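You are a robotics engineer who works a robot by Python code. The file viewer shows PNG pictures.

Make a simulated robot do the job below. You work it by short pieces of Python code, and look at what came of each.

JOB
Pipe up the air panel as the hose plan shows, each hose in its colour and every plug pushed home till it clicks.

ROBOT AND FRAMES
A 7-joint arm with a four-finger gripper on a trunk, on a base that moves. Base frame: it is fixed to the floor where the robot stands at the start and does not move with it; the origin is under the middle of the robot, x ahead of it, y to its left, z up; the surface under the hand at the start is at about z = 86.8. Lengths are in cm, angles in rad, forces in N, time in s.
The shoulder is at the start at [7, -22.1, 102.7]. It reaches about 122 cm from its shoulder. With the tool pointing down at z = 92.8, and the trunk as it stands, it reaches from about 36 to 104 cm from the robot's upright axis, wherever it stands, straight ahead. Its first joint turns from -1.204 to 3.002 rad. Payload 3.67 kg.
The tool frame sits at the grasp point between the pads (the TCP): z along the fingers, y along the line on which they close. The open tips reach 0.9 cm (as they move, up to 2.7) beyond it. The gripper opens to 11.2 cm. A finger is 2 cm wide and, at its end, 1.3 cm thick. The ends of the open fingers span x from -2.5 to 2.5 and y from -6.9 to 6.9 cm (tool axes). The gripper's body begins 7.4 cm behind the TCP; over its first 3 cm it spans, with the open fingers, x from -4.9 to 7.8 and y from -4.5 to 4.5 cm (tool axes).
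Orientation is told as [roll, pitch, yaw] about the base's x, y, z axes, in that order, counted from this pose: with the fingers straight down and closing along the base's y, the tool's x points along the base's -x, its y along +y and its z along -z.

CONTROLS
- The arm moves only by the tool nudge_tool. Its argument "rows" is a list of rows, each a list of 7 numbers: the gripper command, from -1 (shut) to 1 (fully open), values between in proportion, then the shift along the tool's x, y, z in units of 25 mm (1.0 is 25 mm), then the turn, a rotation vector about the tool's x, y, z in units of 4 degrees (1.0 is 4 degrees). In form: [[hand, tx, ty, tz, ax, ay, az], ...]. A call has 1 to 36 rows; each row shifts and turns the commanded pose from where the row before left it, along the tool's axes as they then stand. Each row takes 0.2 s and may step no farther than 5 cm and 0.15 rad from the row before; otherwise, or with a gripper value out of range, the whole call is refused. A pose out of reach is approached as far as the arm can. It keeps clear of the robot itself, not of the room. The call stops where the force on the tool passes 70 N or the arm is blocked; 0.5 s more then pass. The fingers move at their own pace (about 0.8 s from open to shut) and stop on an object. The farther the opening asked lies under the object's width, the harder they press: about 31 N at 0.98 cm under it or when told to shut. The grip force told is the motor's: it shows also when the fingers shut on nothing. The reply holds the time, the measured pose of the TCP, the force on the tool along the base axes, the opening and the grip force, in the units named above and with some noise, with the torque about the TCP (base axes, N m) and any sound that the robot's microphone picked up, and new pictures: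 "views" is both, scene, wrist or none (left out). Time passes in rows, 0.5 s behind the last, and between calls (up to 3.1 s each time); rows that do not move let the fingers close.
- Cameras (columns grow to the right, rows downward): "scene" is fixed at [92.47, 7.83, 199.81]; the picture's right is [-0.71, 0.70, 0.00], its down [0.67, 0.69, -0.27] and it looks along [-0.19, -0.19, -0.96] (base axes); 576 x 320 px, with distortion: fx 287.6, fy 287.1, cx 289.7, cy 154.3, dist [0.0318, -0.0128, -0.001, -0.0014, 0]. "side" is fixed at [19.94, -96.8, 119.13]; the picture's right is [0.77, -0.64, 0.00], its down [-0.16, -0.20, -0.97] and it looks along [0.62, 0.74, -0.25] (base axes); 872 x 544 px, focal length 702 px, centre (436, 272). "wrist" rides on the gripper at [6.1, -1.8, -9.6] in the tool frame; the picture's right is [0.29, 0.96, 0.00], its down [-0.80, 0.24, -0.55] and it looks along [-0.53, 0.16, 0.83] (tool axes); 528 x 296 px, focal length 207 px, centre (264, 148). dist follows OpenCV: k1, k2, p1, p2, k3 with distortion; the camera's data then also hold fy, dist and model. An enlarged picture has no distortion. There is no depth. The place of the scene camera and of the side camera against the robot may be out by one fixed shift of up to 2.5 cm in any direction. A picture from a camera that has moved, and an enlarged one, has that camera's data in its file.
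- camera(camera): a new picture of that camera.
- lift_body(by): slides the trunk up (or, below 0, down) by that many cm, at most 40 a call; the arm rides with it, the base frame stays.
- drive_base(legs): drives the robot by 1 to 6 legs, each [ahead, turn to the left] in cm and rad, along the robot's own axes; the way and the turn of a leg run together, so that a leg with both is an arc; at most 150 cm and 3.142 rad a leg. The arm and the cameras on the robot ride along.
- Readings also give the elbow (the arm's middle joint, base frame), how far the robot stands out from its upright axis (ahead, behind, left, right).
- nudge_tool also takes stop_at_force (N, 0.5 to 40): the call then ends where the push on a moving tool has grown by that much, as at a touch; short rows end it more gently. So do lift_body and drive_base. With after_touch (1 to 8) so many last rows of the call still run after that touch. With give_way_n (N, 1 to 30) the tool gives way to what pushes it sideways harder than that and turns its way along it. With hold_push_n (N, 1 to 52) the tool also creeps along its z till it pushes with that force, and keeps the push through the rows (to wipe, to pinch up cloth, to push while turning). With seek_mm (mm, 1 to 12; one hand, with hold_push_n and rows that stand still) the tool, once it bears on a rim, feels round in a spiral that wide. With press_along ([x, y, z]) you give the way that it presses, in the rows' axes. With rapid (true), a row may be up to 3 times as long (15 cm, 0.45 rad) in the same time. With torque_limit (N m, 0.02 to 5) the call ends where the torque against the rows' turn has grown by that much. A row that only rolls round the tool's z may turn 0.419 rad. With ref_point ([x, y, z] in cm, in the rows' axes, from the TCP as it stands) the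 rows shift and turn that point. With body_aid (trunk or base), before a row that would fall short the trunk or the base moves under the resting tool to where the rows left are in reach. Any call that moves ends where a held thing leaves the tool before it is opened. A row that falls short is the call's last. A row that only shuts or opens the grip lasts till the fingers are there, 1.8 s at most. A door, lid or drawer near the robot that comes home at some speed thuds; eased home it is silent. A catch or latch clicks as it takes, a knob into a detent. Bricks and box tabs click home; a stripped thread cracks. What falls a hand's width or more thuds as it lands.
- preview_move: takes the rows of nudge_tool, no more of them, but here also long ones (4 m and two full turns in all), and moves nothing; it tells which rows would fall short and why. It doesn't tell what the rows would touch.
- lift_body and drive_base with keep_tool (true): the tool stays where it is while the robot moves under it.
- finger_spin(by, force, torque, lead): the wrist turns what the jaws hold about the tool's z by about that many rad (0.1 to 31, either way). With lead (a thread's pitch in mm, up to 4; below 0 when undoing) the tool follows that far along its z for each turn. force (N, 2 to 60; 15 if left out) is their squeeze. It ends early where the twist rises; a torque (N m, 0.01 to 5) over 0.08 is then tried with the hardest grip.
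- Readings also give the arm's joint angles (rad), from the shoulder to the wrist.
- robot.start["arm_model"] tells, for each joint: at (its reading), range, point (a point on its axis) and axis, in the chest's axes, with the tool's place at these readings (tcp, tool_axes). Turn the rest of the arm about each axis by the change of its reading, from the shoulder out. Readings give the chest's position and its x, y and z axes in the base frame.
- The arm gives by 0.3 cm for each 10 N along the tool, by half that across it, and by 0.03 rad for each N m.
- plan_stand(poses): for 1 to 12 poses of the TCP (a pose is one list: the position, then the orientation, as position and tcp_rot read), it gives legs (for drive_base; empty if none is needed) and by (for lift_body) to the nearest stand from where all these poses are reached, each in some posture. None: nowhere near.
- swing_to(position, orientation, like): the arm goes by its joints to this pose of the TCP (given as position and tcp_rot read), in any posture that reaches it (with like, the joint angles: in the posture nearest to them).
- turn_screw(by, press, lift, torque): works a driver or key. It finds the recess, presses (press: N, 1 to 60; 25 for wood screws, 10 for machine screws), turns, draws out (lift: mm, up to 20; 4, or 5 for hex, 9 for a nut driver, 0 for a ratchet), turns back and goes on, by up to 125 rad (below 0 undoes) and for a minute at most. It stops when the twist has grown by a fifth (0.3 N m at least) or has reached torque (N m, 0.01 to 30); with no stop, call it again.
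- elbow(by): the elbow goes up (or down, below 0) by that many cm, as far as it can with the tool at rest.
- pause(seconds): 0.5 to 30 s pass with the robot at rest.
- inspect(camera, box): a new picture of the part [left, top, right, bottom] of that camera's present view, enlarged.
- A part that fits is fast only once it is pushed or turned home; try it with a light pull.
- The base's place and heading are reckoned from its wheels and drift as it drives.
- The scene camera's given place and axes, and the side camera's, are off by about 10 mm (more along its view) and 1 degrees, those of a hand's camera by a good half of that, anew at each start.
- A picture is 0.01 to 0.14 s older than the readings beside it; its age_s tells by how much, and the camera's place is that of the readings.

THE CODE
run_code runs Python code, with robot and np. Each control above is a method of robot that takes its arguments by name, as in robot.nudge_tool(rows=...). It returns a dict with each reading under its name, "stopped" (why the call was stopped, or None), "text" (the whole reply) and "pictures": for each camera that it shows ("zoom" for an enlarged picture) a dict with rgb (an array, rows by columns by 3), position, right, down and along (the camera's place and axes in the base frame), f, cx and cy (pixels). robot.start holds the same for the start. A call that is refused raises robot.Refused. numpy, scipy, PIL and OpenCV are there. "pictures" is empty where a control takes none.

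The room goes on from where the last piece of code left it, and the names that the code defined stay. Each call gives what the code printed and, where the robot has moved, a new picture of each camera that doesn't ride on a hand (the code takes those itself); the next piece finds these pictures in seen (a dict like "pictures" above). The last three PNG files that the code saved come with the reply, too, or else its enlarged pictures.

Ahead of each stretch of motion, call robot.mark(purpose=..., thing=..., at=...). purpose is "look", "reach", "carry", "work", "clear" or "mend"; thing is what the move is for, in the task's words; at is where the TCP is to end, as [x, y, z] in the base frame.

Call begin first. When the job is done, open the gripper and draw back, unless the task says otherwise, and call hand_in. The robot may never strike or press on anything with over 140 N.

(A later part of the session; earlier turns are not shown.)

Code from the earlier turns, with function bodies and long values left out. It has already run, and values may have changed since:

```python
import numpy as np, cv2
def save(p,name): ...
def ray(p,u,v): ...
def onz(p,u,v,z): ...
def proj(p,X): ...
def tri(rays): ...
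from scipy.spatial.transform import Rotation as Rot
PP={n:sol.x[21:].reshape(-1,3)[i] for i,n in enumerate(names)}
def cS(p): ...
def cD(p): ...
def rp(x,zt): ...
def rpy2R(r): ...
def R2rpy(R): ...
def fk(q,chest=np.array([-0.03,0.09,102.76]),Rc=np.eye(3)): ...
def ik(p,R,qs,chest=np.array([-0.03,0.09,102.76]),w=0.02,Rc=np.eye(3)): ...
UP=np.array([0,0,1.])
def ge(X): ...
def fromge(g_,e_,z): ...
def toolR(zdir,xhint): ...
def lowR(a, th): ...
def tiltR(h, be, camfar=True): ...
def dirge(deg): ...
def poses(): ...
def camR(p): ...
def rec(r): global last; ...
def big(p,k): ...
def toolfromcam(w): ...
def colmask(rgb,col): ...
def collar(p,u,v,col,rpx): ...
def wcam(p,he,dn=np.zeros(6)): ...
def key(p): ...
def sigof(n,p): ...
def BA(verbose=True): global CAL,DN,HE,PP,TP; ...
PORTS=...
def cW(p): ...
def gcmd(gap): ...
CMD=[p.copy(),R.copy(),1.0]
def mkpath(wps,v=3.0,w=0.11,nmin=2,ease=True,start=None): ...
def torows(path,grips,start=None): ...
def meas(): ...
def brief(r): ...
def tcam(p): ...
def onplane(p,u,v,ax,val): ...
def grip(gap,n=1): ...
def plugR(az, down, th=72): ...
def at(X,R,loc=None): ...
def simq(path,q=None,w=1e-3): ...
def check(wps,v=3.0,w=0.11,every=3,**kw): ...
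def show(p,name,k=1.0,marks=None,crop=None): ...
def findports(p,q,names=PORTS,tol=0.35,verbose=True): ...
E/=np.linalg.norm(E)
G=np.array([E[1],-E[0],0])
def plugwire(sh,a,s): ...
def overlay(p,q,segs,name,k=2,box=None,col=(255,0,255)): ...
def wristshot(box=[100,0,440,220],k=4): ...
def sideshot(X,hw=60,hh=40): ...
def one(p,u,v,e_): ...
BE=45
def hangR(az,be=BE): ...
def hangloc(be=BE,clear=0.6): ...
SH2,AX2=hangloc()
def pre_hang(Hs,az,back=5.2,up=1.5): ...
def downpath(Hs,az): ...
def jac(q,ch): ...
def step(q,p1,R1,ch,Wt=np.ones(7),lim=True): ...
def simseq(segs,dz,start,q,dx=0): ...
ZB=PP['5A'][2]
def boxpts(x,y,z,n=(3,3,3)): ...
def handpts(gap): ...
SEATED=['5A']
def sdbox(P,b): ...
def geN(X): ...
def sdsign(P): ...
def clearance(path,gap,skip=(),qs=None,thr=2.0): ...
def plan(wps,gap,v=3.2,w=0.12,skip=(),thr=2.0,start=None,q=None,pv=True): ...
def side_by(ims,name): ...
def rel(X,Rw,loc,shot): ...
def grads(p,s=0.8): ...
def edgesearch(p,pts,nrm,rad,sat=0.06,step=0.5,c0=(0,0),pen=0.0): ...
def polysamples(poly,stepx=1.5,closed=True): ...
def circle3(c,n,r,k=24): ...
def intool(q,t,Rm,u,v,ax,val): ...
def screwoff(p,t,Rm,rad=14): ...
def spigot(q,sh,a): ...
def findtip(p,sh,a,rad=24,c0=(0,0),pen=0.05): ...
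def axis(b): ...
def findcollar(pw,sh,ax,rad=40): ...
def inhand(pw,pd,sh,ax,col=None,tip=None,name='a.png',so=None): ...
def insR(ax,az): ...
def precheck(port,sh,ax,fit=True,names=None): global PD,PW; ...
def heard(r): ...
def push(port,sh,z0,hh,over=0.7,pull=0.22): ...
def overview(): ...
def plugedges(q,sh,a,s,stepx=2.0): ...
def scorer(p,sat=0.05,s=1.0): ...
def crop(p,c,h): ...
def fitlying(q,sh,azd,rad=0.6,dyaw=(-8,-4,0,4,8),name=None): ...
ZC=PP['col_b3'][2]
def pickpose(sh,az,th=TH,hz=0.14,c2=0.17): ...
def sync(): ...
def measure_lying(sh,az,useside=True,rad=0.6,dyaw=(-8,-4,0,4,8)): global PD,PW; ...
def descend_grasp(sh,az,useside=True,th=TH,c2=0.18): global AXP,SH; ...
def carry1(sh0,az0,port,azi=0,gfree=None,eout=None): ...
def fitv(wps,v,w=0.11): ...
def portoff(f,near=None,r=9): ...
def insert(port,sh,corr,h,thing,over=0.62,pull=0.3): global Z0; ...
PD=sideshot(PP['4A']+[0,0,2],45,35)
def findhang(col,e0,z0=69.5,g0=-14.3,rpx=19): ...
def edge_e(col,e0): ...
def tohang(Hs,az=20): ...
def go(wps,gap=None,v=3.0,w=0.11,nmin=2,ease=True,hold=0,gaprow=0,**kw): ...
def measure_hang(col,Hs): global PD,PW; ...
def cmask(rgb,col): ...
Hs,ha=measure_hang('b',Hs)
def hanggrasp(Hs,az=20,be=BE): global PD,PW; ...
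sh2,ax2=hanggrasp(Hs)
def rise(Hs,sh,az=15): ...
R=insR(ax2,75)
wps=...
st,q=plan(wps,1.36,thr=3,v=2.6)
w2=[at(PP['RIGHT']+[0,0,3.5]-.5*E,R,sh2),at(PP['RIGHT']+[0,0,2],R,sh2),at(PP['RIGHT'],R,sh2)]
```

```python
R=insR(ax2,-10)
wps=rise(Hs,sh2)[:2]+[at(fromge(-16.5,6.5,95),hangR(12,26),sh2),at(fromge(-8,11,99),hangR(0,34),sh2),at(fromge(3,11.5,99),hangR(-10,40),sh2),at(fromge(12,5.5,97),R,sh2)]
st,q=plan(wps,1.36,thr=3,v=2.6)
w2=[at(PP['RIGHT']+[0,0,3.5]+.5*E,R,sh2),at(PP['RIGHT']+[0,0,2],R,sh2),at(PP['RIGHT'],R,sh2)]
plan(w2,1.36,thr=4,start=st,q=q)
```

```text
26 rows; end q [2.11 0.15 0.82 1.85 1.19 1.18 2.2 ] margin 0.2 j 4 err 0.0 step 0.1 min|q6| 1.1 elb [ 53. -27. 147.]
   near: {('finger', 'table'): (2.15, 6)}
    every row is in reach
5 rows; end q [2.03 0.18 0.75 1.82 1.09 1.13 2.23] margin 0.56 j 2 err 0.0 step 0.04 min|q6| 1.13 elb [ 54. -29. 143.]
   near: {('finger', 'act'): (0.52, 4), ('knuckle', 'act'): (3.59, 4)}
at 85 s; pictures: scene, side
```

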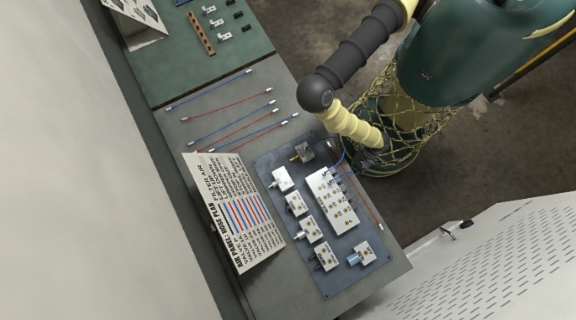

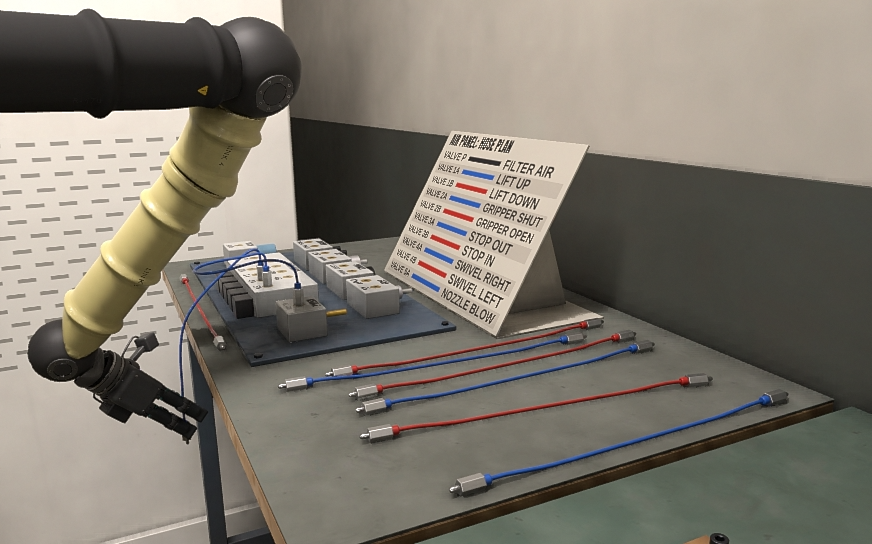

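```python
robot.mark(purpose='carry',thing='blue hose, second plug to SWIVEL RIGHT',at=w2[-1][0].tolist())
r=go(wps,v=2.6,w=0.12)
OD,OS=overview(); PW=wristshot([0,0,528,296],2); save(PW,'c.png')
```

```text
{'stopped': None, 'ft_force': [-0.8, 0.5, -0.5], 'finger_gap': 1.36, 'joint angles': [2.112, 0.147, 0.819, 1.84, 1.201, 1.178, 2.187]} 
    rows 26 at [ 11.93   5.83 101.2 ] err [0.2  0.22 0.03] [0.001, 0.004, 0.001]
at 90 s; pictures: scene, side, a.png, b.png, c.png
```

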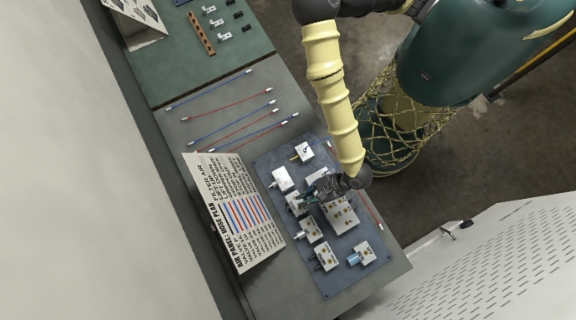

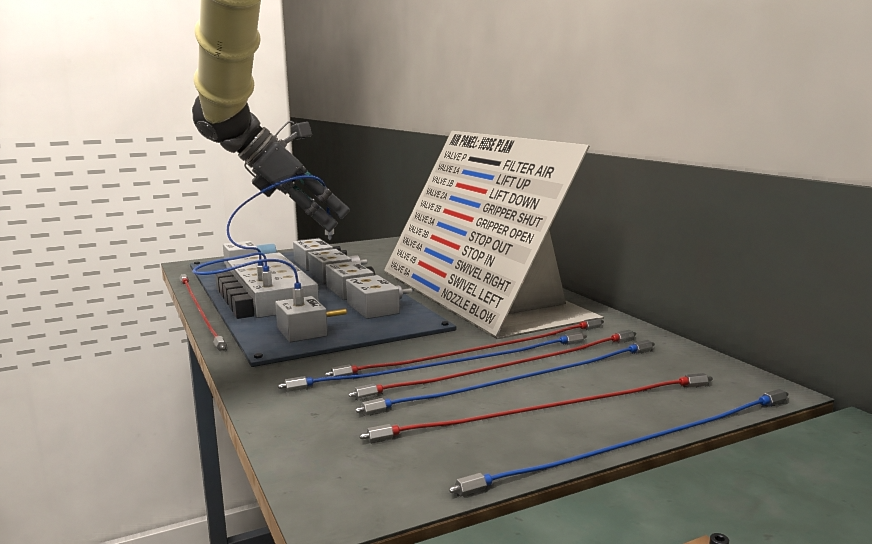

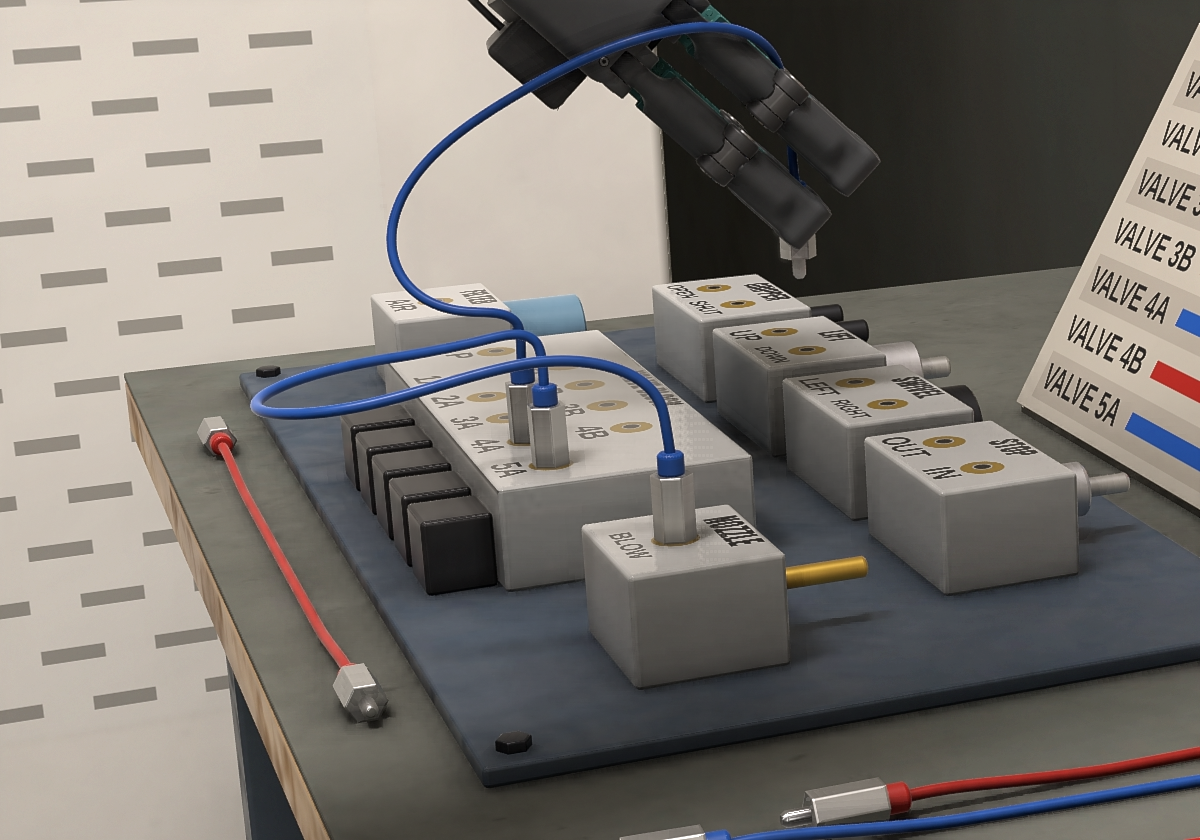

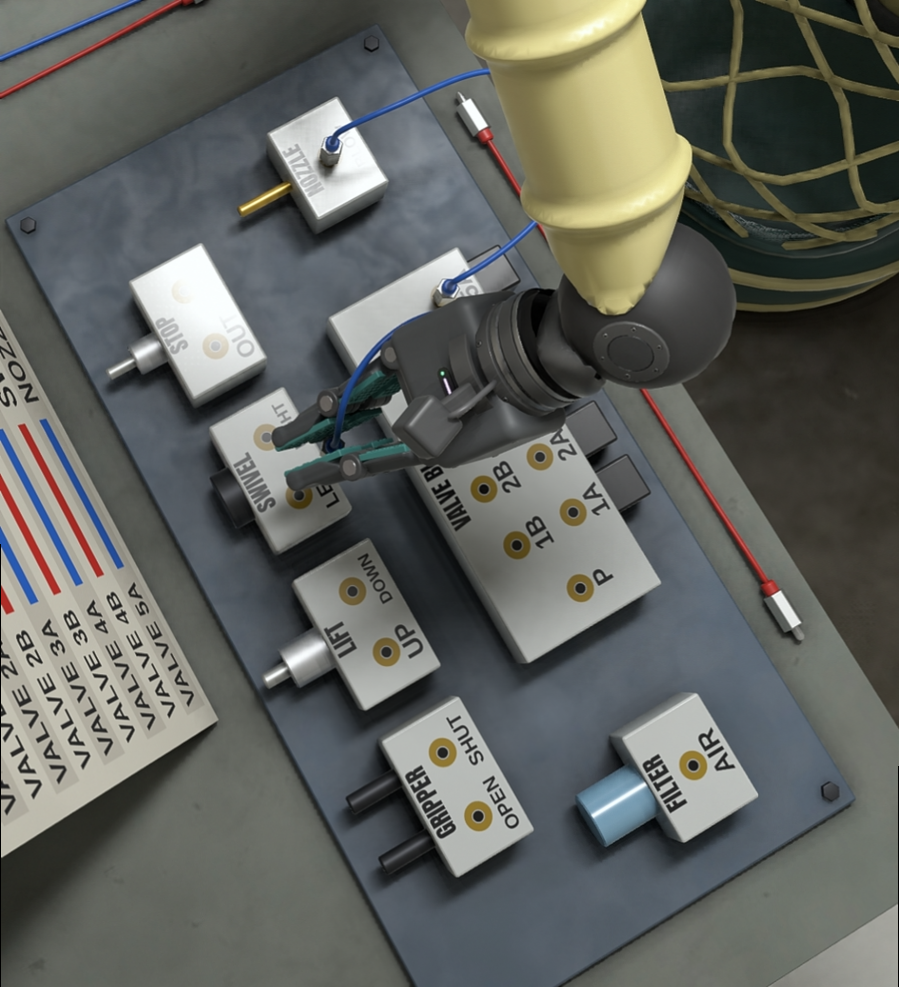

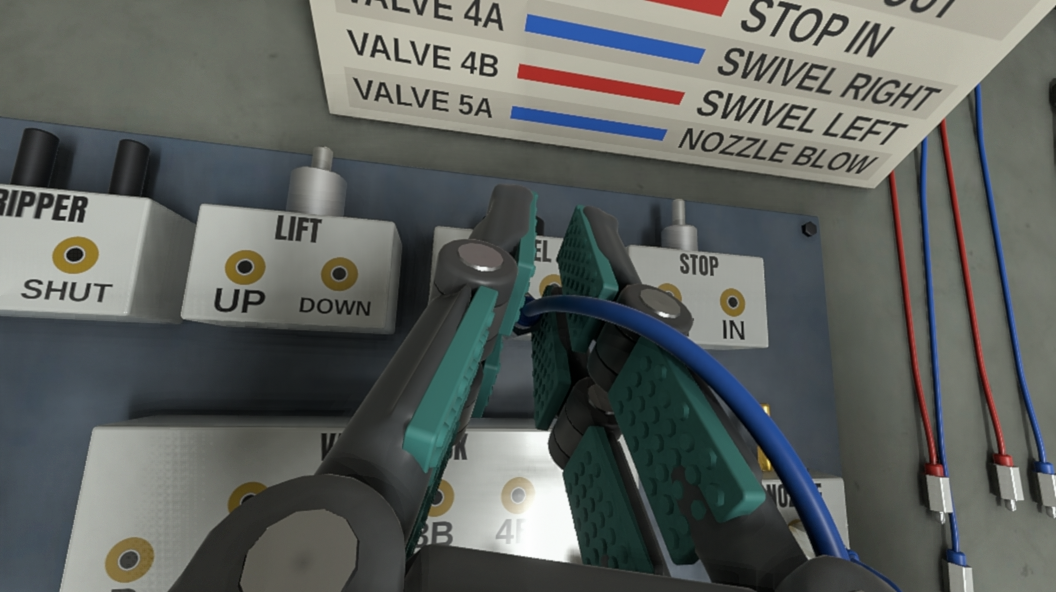

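```python
def precheck(port,sh,ax,tiprad=10):
    global PW,PD
    PW=wristshot([60,0,470,230],4); t,Rm=toolfromcam(PW); PD=sideshot(PP[port]+[0,0,2]+0.28*((t+Rm@[0,0,-11])-(PP[port]+[0,0,2])),85,65)
    q=cW(PW); f=findports(PW,q,[n for n in PORTS if n not in SEATED and np.linalg.norm(PP[n]-PP[port])<20],verbose=False)
    show(PW,'b.png',0.7,[(proj(q,PP[n]),) for n in PORTS])
    qd=cD(PD); so,s1=screwoff(PD,t,Rm); dz=-so[1]*((t-qd['position'])@qd['along'])/qd['f']*0.97 if s1>0.55 else 0.12
    offs={n:(onz(q,*c,ZB-dz)-PP[n])[:2] for n,c in f.items()}; print('ports seen',{n:o.round(2).tolist() for n,o in offs.items()})
    wts=np.array([1/(4+np.linalg.norm(PP[n]-PP[port]))**2 for n in offs]); po=(np.array(list(offs.values()))*wts[:,None]).sum(0)/wts.sum() if offs else np.zeros(2)
    tip=t+Rm@(sh+.75*ax); dw=(tip-PP[port])[:2]-po; print('wrist: tip-port',dw,'tilt',np.degrees(Rm@ax)[:2],'screw',so,round(s1,2))
    if s1<0.55: so=np.array([0,-4.])
    tp,sc=findtip(PD,t+Rm@sh,Rm@ax,c0=so,rad=tiprad); o,d=ray(qd,*tp)
    n=np.cross(d,UP); n/=np.linalg.norm(n); lat=(o-PP[port])@n; hd=np.cross(UP,n); zt=(o+d*((PP[port]+np.r_[dw,0]-o)@hd)/(d@hd))[2]-ZB
    print('side: lateral',round(lat,2),'(wrist says',round(dw@n[:2],2),') n',n[:2],'shoulder height',round(zt+.75,2),'(arm says',round(tip[2]+dz-ZB+.75,2),') score',round(sc,2))
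    q2=dict(qd); q2['cx']=qd['cx']+so[0]; q2['cy']=qd['cy']+so[1]
    ims=overlay(PD,q2,plugwire(t+Rm@sh,Rm@ax,Rm[:,0] if last['finger_gap']<1.43 else Rm[:,1]),None,3,box=[tp[0]-110,tp[1]-170,tp[0]+110,tp[1]+90])
    x0,y0=max(int(tp[0]-110),0),max(int(tp[1]-170),0)
    for u,c in((tp,(255,255,0)),(proj(qd,PP[port]),(0,255,0)),(proj(qd,PP[port]+[0,0,zt]),(0,255,0))):
        u=(u-[x0,y0])*3; cv2.drawMarker(ims,(int(u[0]),int(u[1])),c,cv2.MARKER_CROSS,13,1)
    side_by([ims,PD['rgb']],'a.png')
    comb=dw+n[:2]*(lat-dw@n[:2])*0.6
    print('correction',-comb); return -comb,(zt+.75+tip[2]+dz-ZB+.75)/2,-dw
CMD[0]=CMD[0]+[0.15,0.15,0]
r=go(w2[:2],v=1.6)
corr,hh,cw=precheck('RIGHT',sh2,ax2)
```

```text
{'stopped': None, 'ft_force': [-0.1, 0.5, 0.1], 'finger_gap': 1.36, 'joint angles': [2.063, 0.187, 0.764, 1.833, 1.121, 1.138, 2.203]} 
    rows 6 at [14.36  2.59 97.21] err [-0.08  0.14 -0.  ] [-0.0, 0.003, -0.0]
ports seen {'IN': [-0.05, 0.2], 'LEFT': [0.01, 0.23], 'DOWN': [-0.03, 0.18]}
wrist: tip-port [-0.08 -0.07] tilt [-0.15 -0.01] screw [ 4.5 -0.5] 0.74
side: lateral -0.03 (wrist says -0.03 ) n [ 0.84 -0.54] shoulder height 2.14 (arm says 2.01 ) score 0.6
correction [0.08 0.07]
at 92 s; pictures: scene, side, b.png, a.png
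```

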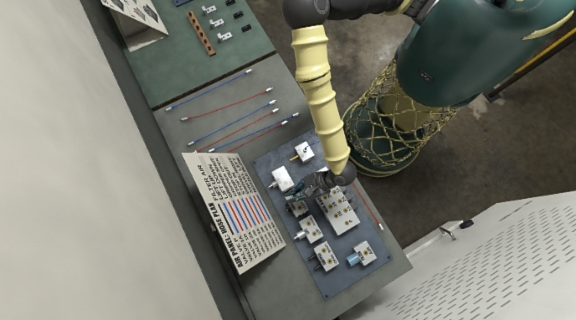

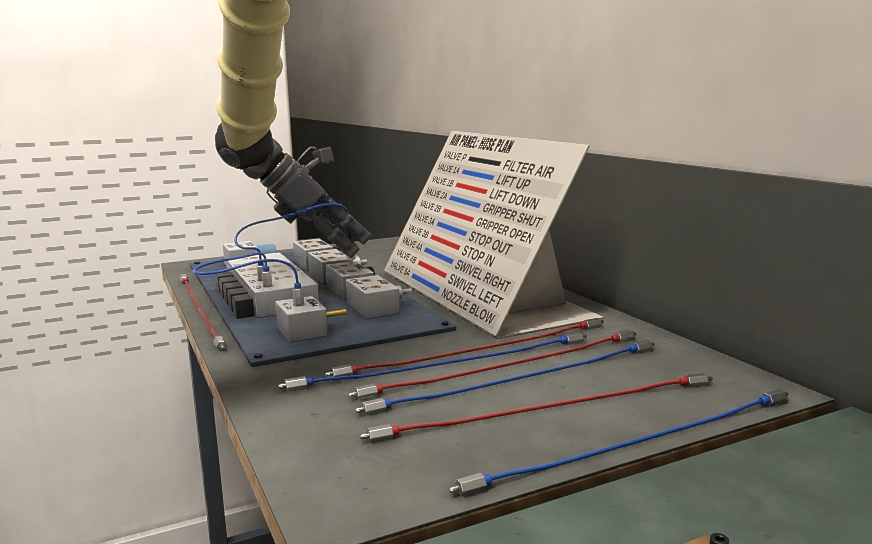

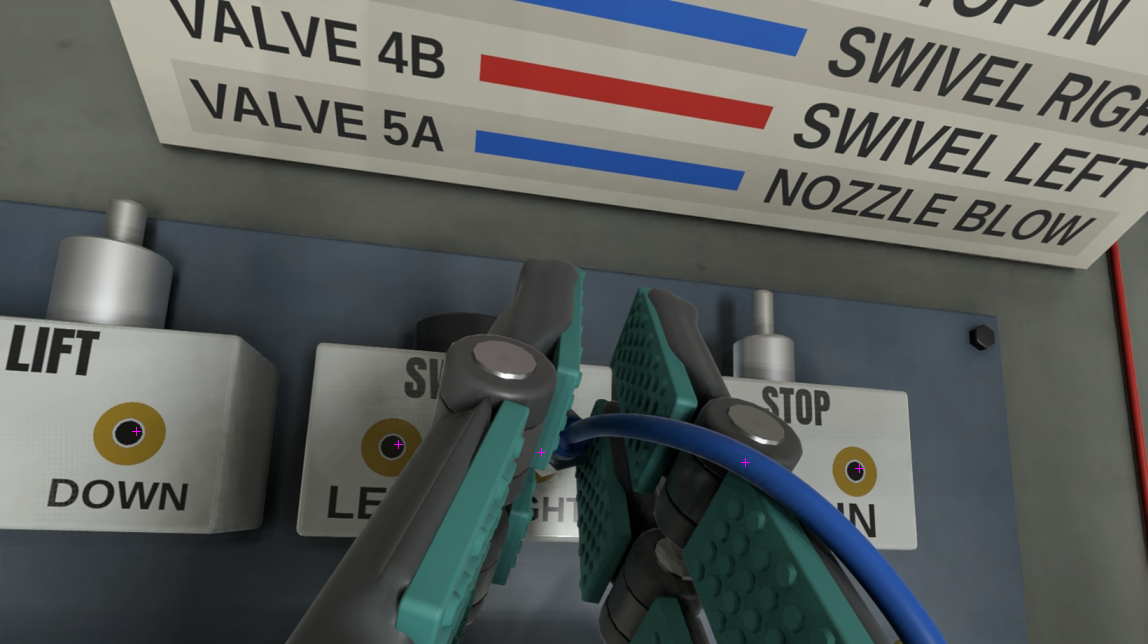

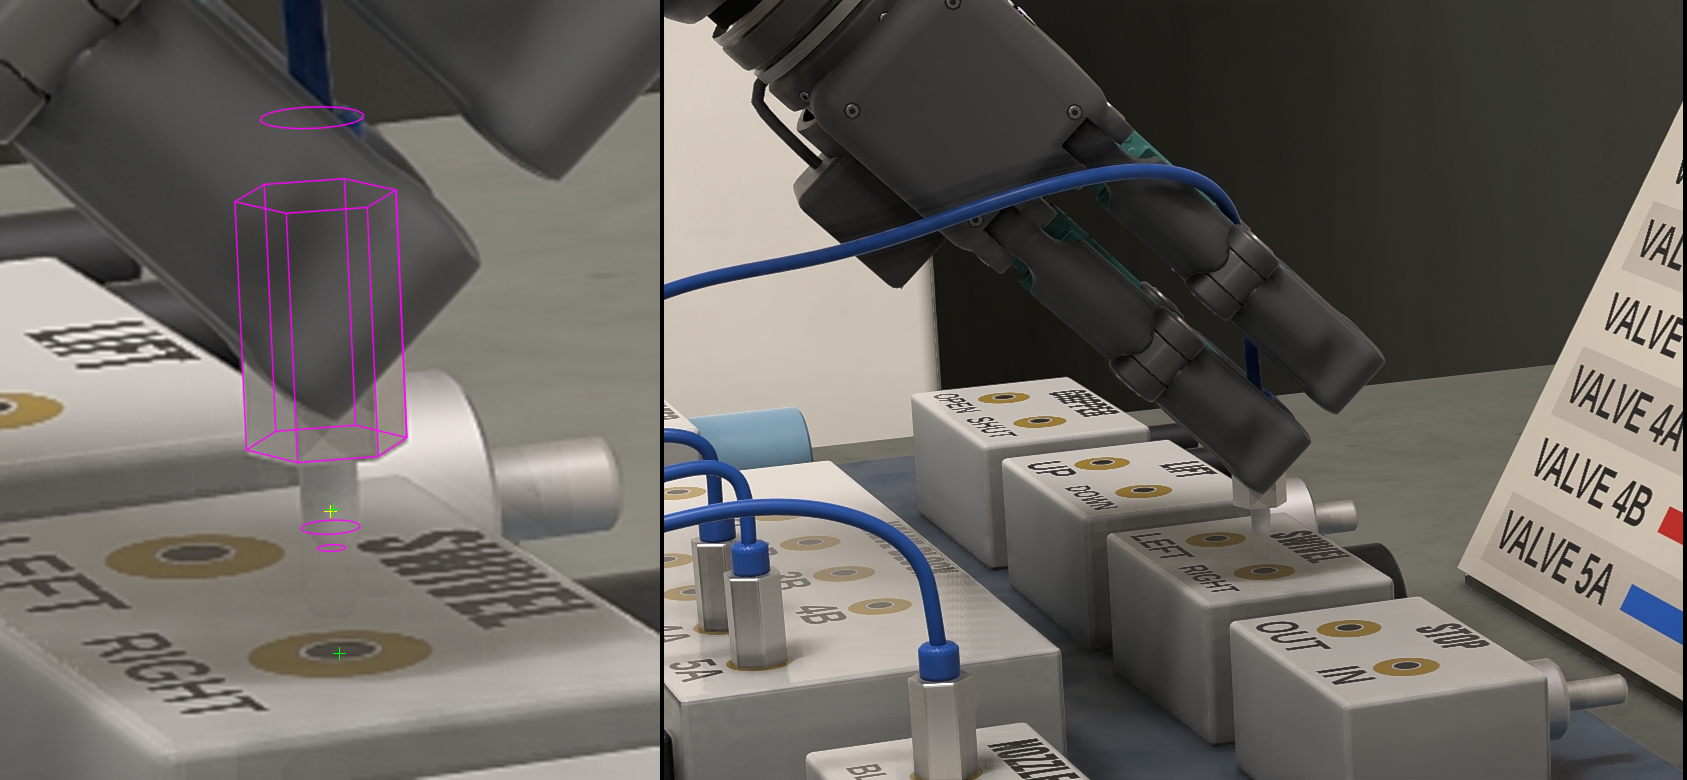

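```python
ok=insert('RIGHT',sh2,corr,2.02,'blue hose, second plug pushed into SWIVEL RIGHT',over=0.55,pull=0.25)
PD=sideshot(PP['RIGHT']+[0,0,4]-4*G,85,55); show(PD,'a.png',1.0)
```

```text
{'stopped': "stopped in row 5: the force on the tool changed by as much as was asked; the commanded pose now lies on the row's line, as far along as the tool got", 'ft_force': [-0.2, 0.0, 0.2], 'finger_gap': 1.36, 'joint angles': [2.049, 0.182, 0.759, 1.826, 1.108, 1.136, 2.213]} 
    rows 5 at [14.48  2.69 96.23] err [-0.02  0.13  0.59] [0.001, 0.002, -0.001]
shoulder at 1.04
NOT ENTERED
at 93 s; pictures: scene, side, a.png
```

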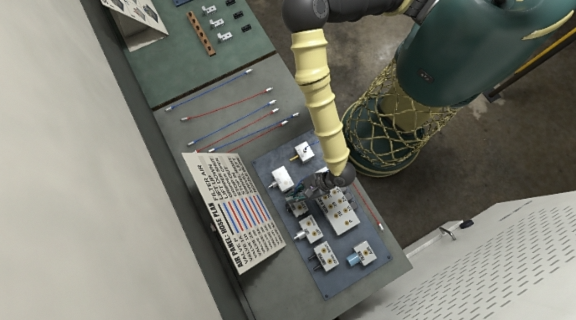

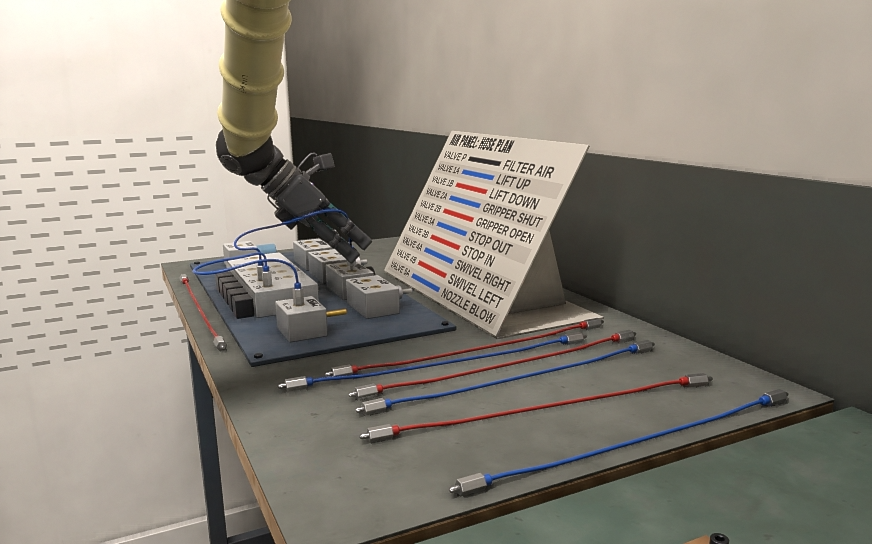

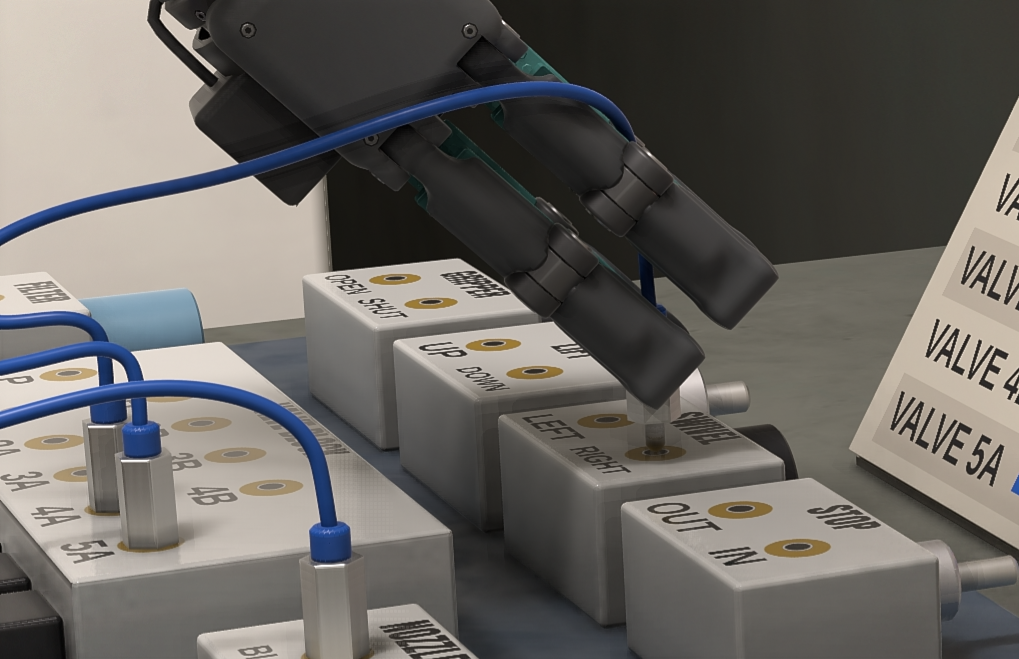

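```python
PW=wristshot([60,0,470,230],6); t,Rm=toolfromcam(PW); q=cW(PW); f=findports(PW,q,['LEFT','IN','DOWN','OUT'])
PD=sideshot(PP['RIGHT']+[0,0,4]-4*G,85,65); so,s1=screwoff(PD,t,Rm); qd=cD(PD); q2=dict(qd); q2['cx']=qd['cx']+so[0]; q2['cy']=qd['cy']+so[1]
c=proj(qd,PP['RIGHT']); print(so,t+Rm@(sh2+.92*ax2)-PP['RIGHT'])
a_=overlay(PD,qd,[],None,7,box=[c[0]-55,c[1]-80,c[0]+55,c[1]+30]) if False else None
im=PD['rgb'][int(c[1])-80:int(c[1])+30,int(c[0])-55:int(c[0])+55]; im=cv2.resize(im,None,fx=7,fy=7,interpolation=cv2.INTER_CUBIC); im=np.clip((im.astype(float)-50)*2.0,0,255).astype(np.uint8)
ring=[circle3(PP['RIGHT']+[0.0,0.21,0],UP,.84,32)]
b_=overlay(PW,q,plugwire(t+Rm@sh2,Rm@ax2,Rm[:,0])+ring,None,3)
side_by([im,b_],'a.png')
```

```text
LEFT 0.86 [835.79 953.26] [0.06 0.21]
IN 0.94 [1883.17 1012.22] [-0.02  0.19]
DOWN 0.96 [242.42 924.54] [0.03 0.16]
[2.5 0.5] [0.05 0.2  0.09]
at 93 s; pictures: a.png
```

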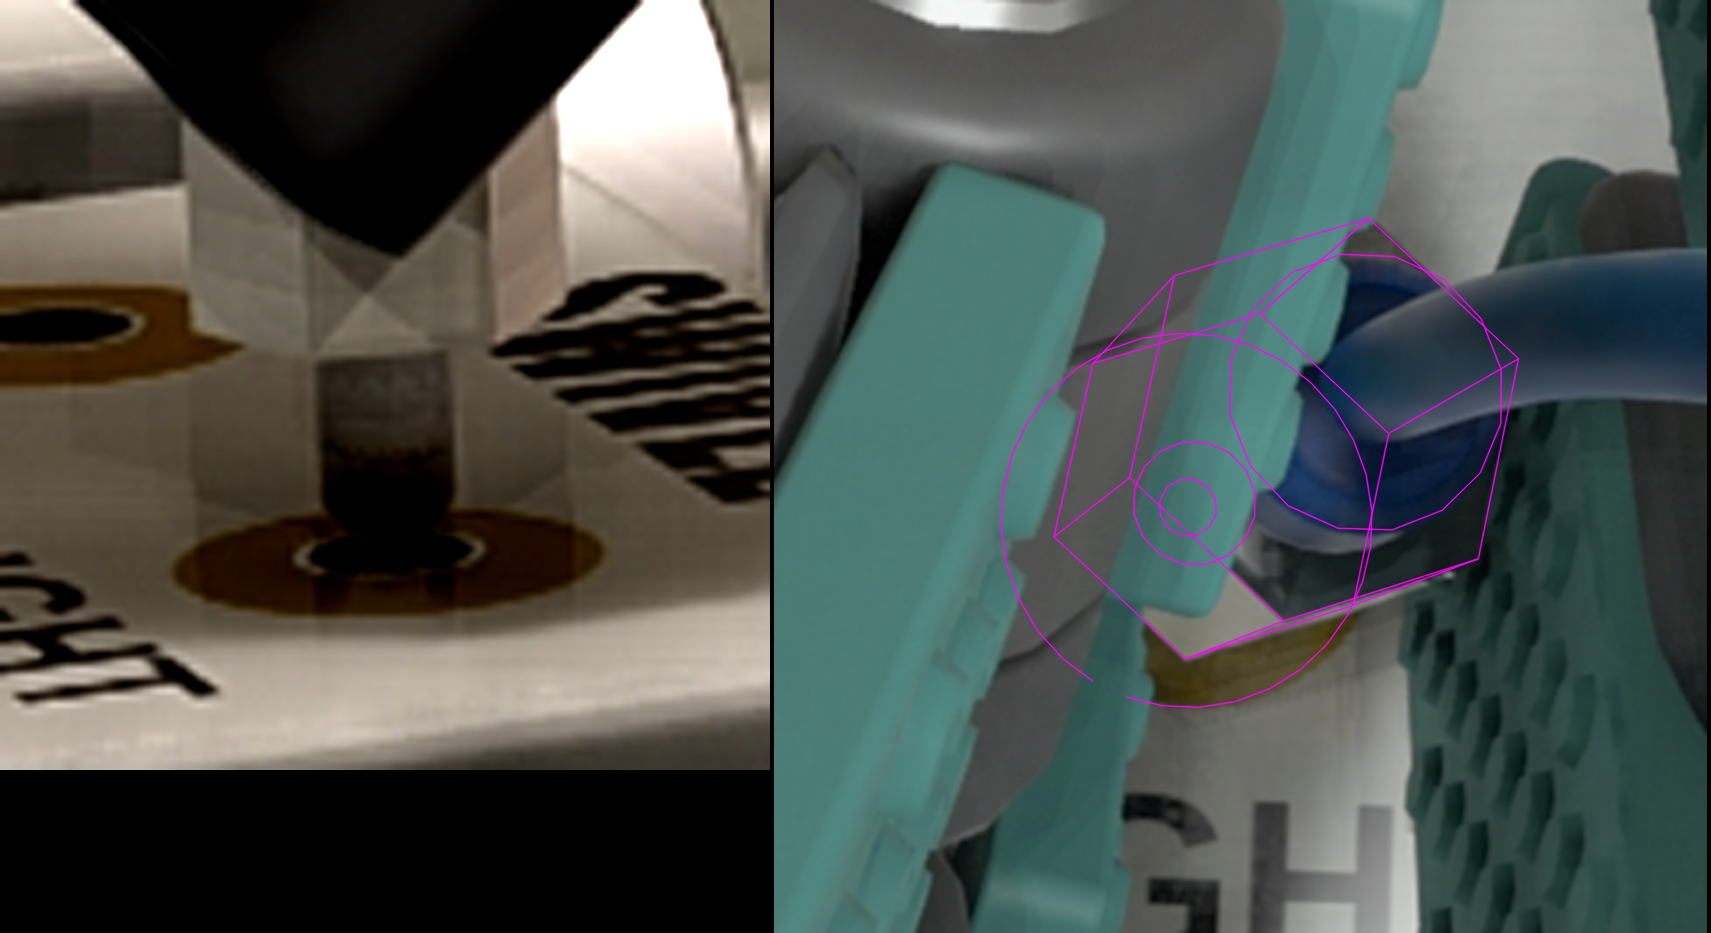

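```python
def seek(port,sh,ax,force=19,mm=3,n=3):
    t0,R0_=meas()
    r=rec(robot.nudge_tool(rows=[[CMD[2],0,0,0,0,0,0]]*n,hold_push_n=force,seek_mm=mm,press_along=(R0_.T@(-UP)).tolist()))
    brief(r); t,Rm=meas(); print('moved',t-t0,'shoulder',t+Rm@sh-PP[port]); return r
r=seek('RIGHT',sh2,ax2)
PD=sideshot(PP['RIGHT']+[0,0,2],45,35); show(PD,'a.png',1.0)
```

```text
{'stopped': 'stopped in row 3: it sank and bears again, or is held from two sides; the commanded pose is now the measured one', 'time_s': 96.7, 'ft_force': [-0.9, -3.2, 4.3], 'wrist_torque': [-0.04, 0.04, 0.02], 'finger_gap': 1.36, 'gripper_force': 30.8, 'joint angles': [2.035, 0.171, 0.752, 1.822, 1.087, 1.147, 2.232], 'elbow': [54.59, -28.5, 143.0]}
    mean force: [0.72, -1.35, 7.63] | joints allow a turn about the tool's z of: [2.094, -3.491] | the tool went since the first touch: [-0.02, 0.02, -0.68] | heard: snap | stopped in row 3: it sank and bears again, or is held from two sides; the commanded pose is now the measured one
moved [-0.08 -0.14 -1.07] shoulder [ 0.02  0.01 -0.05]
at 97 s; pictures: scene, side, a.png
```

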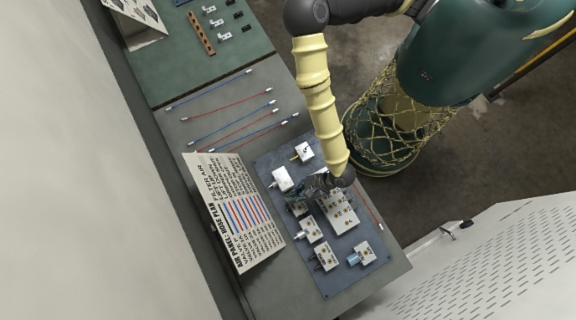

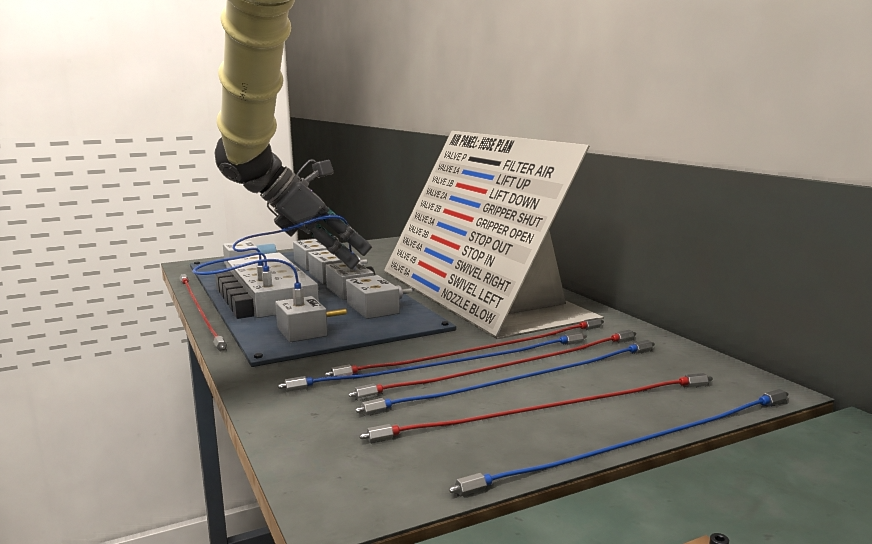

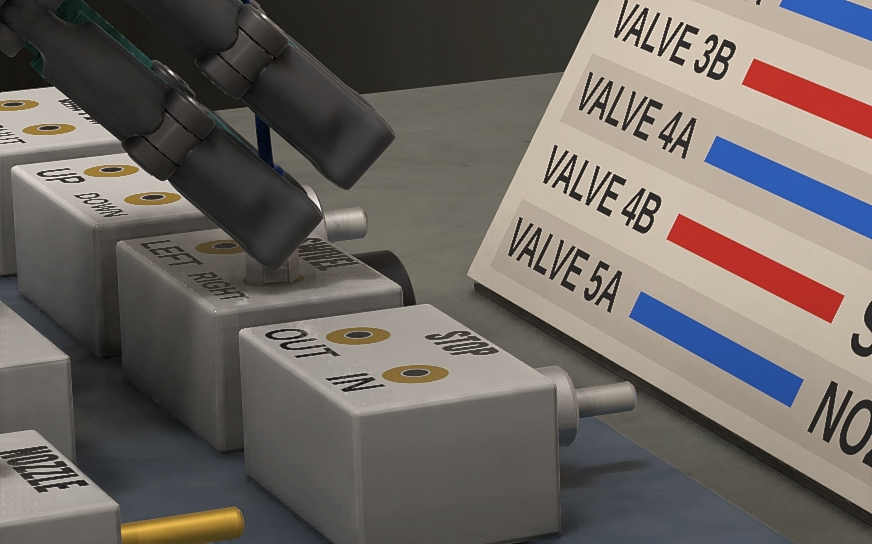

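```python
def pullcheck(port,sh,pull=0.26):
    sync(); z0=(CMD[0]+CMD[1]@sh)[2]; f=last['ft_force'][2]
    r=go([(CMD[0]+[0,0,pull+max(f,0)/35],CMD[1])],v=0.5,ease=False,nmin=1,hold=2)
    t,Rm=meas(); d=(t+Rm@sh)[2]-z0; print('pull',r.get('mean force'),'rose by',round(d,2))
    ok=r['mean force'][2]<-3 and d<0.22
    if ok and port not in SEATED: SEATED.append(port)
    return ok
print(pullcheck('RIGHT',sh2))
q=cS(OS); X=onz(q,784,610,ZC); shr,azr,sc=fitlying(q,X+1.2*E,90,rad=0.5,name='a.png'); print(ge(shr),azr,sc)
pg,R=pickpose(shr,84)
p0=CMD[0].copy()
wps=[(p0-3.5*dirge(-10)+[0,0,3],CMD[1]),(fromge(6,9,105),hangR(0,45)),(fromge(-3,19,102),hangR(45,55)),(pg+[0,0,5]-1.5*E,R),(pg+[0,0,1.8],R)]
st,q=plan(wps,2.6,skip=('RIGHT',)); plan([(pg,R)],2.6,start=st,q=q)
```

```text
{'stopped': None, 'ft_force': [-4.0, -1.3, -7.0], 'finger_gap': 1.36, 'joint angles': [2.035, 0.173, 0.754, 1.822, 1.094, 1.145, 2.225]} 
    rows 3 at [14.34  2.59 95.27] err [-0.08  0.08 -0.27] [0.001, 0.009, 0.001]
pull [-2.22, -0.67, -7.48] rose by 0.11
True
[-9.42 29.19 86.74] 89.50721077174988 0.9806035235953712
21 rows; end q [ 1.6   0.31  1.03  1.95 -0.51  0.46  2.07] margin 0.4 j 4 err 0.0 step 0.16 min|q6| 0.46 elb [ 58. -35. 122.]
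   near: {('finger', 'act'): (1.54, 0), ('finger', 'table'): (1.94, 20), ('finger', 'plate'): (1.19, 20), ('body', 'sol'): (1.26, 20)}
    every row is in reach
2 rows; end q [ 1.56  0.31  1.03  1.93 -0.54  0.46  2.07] margin 0.57 j 4 err 0.0 step 0.02 min|q6| 0.46 elb [ 58. -35. 120.]
   near: {('finger', 'table'): (0.14, 1), ('finger', 'plate'): (0.0, 1), ('knuckle', 'plate'): (0.57, 1), ('body', 'sol'): (1.15, 1), ('knuckle', 'table'): (1.32, 1), ('box', 'table'): (1.39, 1), ('box', 'plate'): (1.79, 1)}
at 97 s; pictures: scene, side, a.png
```

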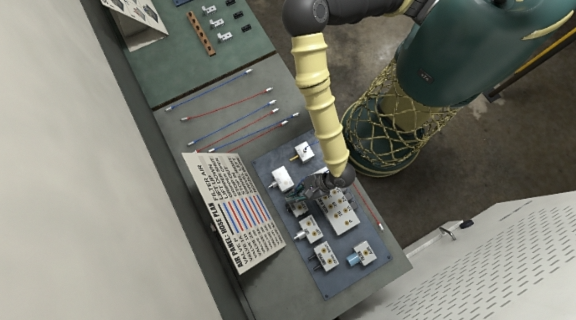

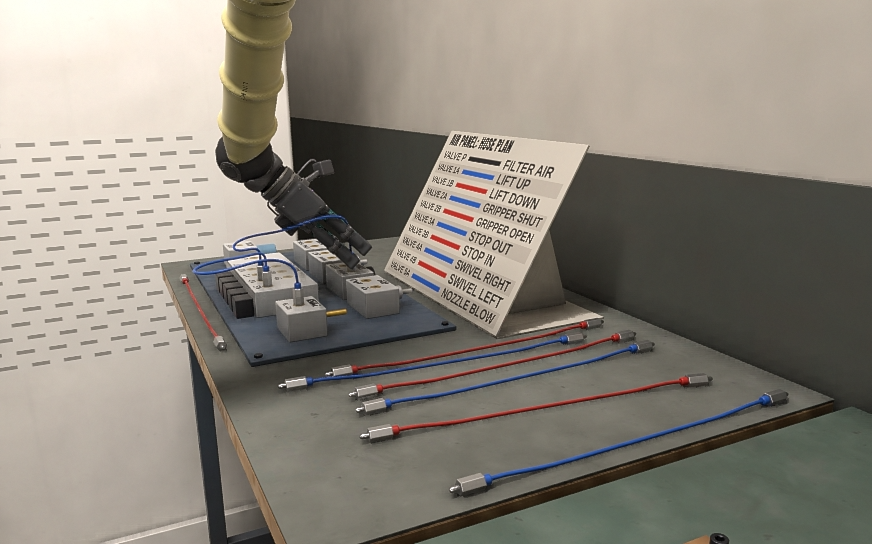

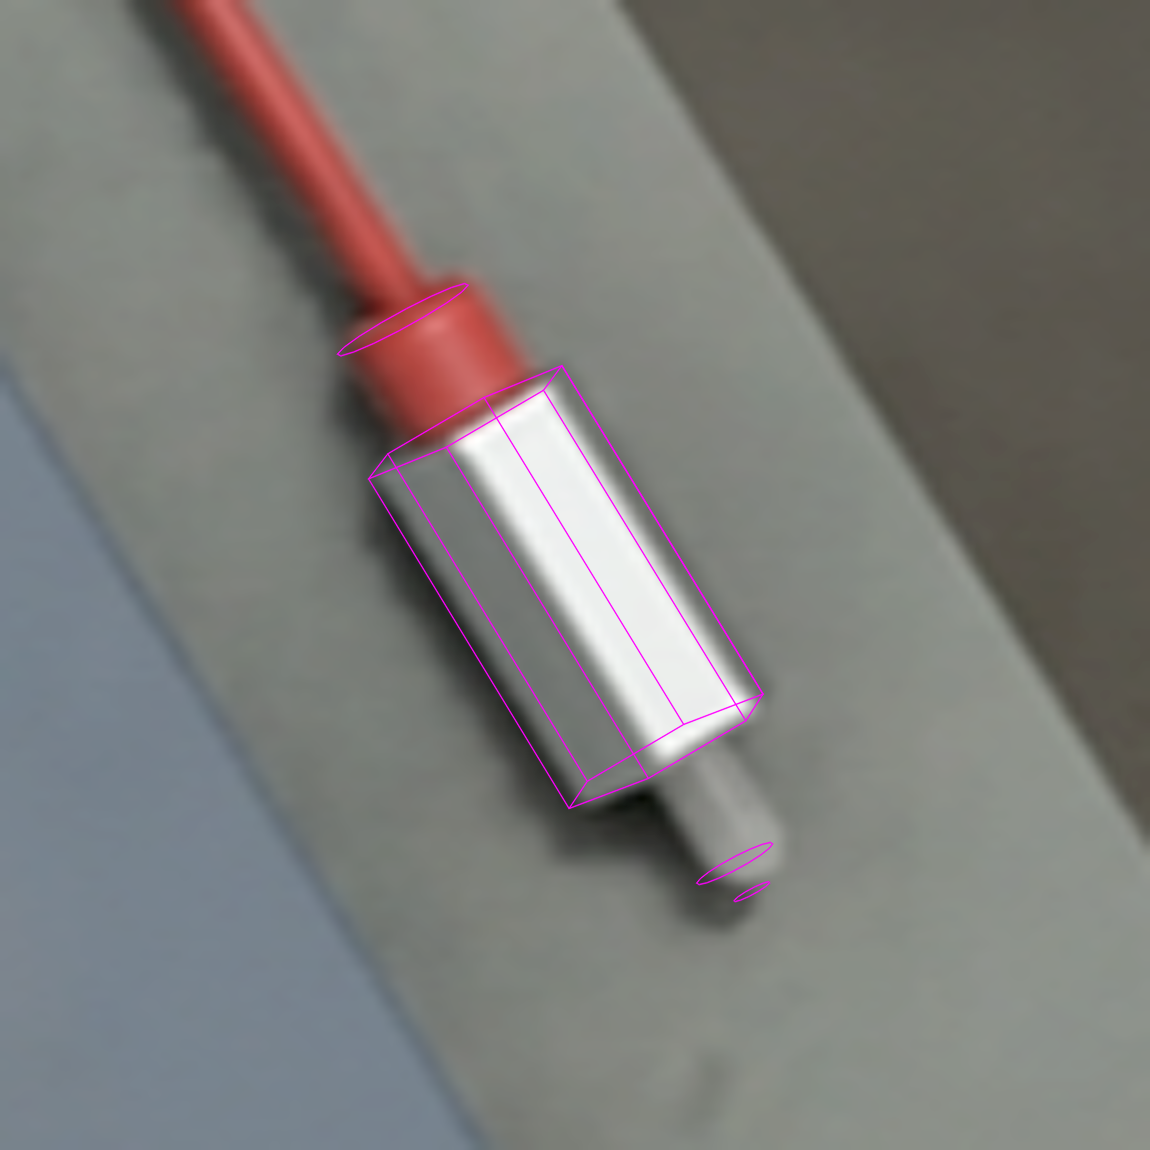

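```python
robot.mark(purpose='clear',thing='blue hose, plug in SWIVEL RIGHT',at=wps[1][0].tolist())
r=grip(2.6); sync()
r=go(wps[:2],v=2.4)
OD,OS=overview()
```

```text
{'stopped': None, 'time_s': 98.3, 'ft_force': [0.3, 0.4, -0.5], 'wrist_torque': [0.01, -0.03, 0.0], 'finger_gap': 2.62, 'gripper_force': 0.1, 'joint angles': [2.035, 0.173, 0.754, 1.82, 1.096, 1.143, 2.222], 'elbow': [54.28, -28.45, 142.92]}
    mean force: [-0.46, 0.6, 0.04] | joints allow a turn about the tool's z of: [2.094, -3.491]
{'stopped': None, 'ft_force': [-0.3, 0.0, 0.3], 'finger_gap': 2.62, 'joint angles': [2.18, 0.143, 0.883, 1.96, 1.157, 1.166, 2.161]} heard: pop
    rows 9 at [  5.92   8.85 105.12] err [-0.11 -0.13  0.12] [0.002, -0.01, -0.002]
at 103 s; pictures: scene, side, a.png, b.png
```

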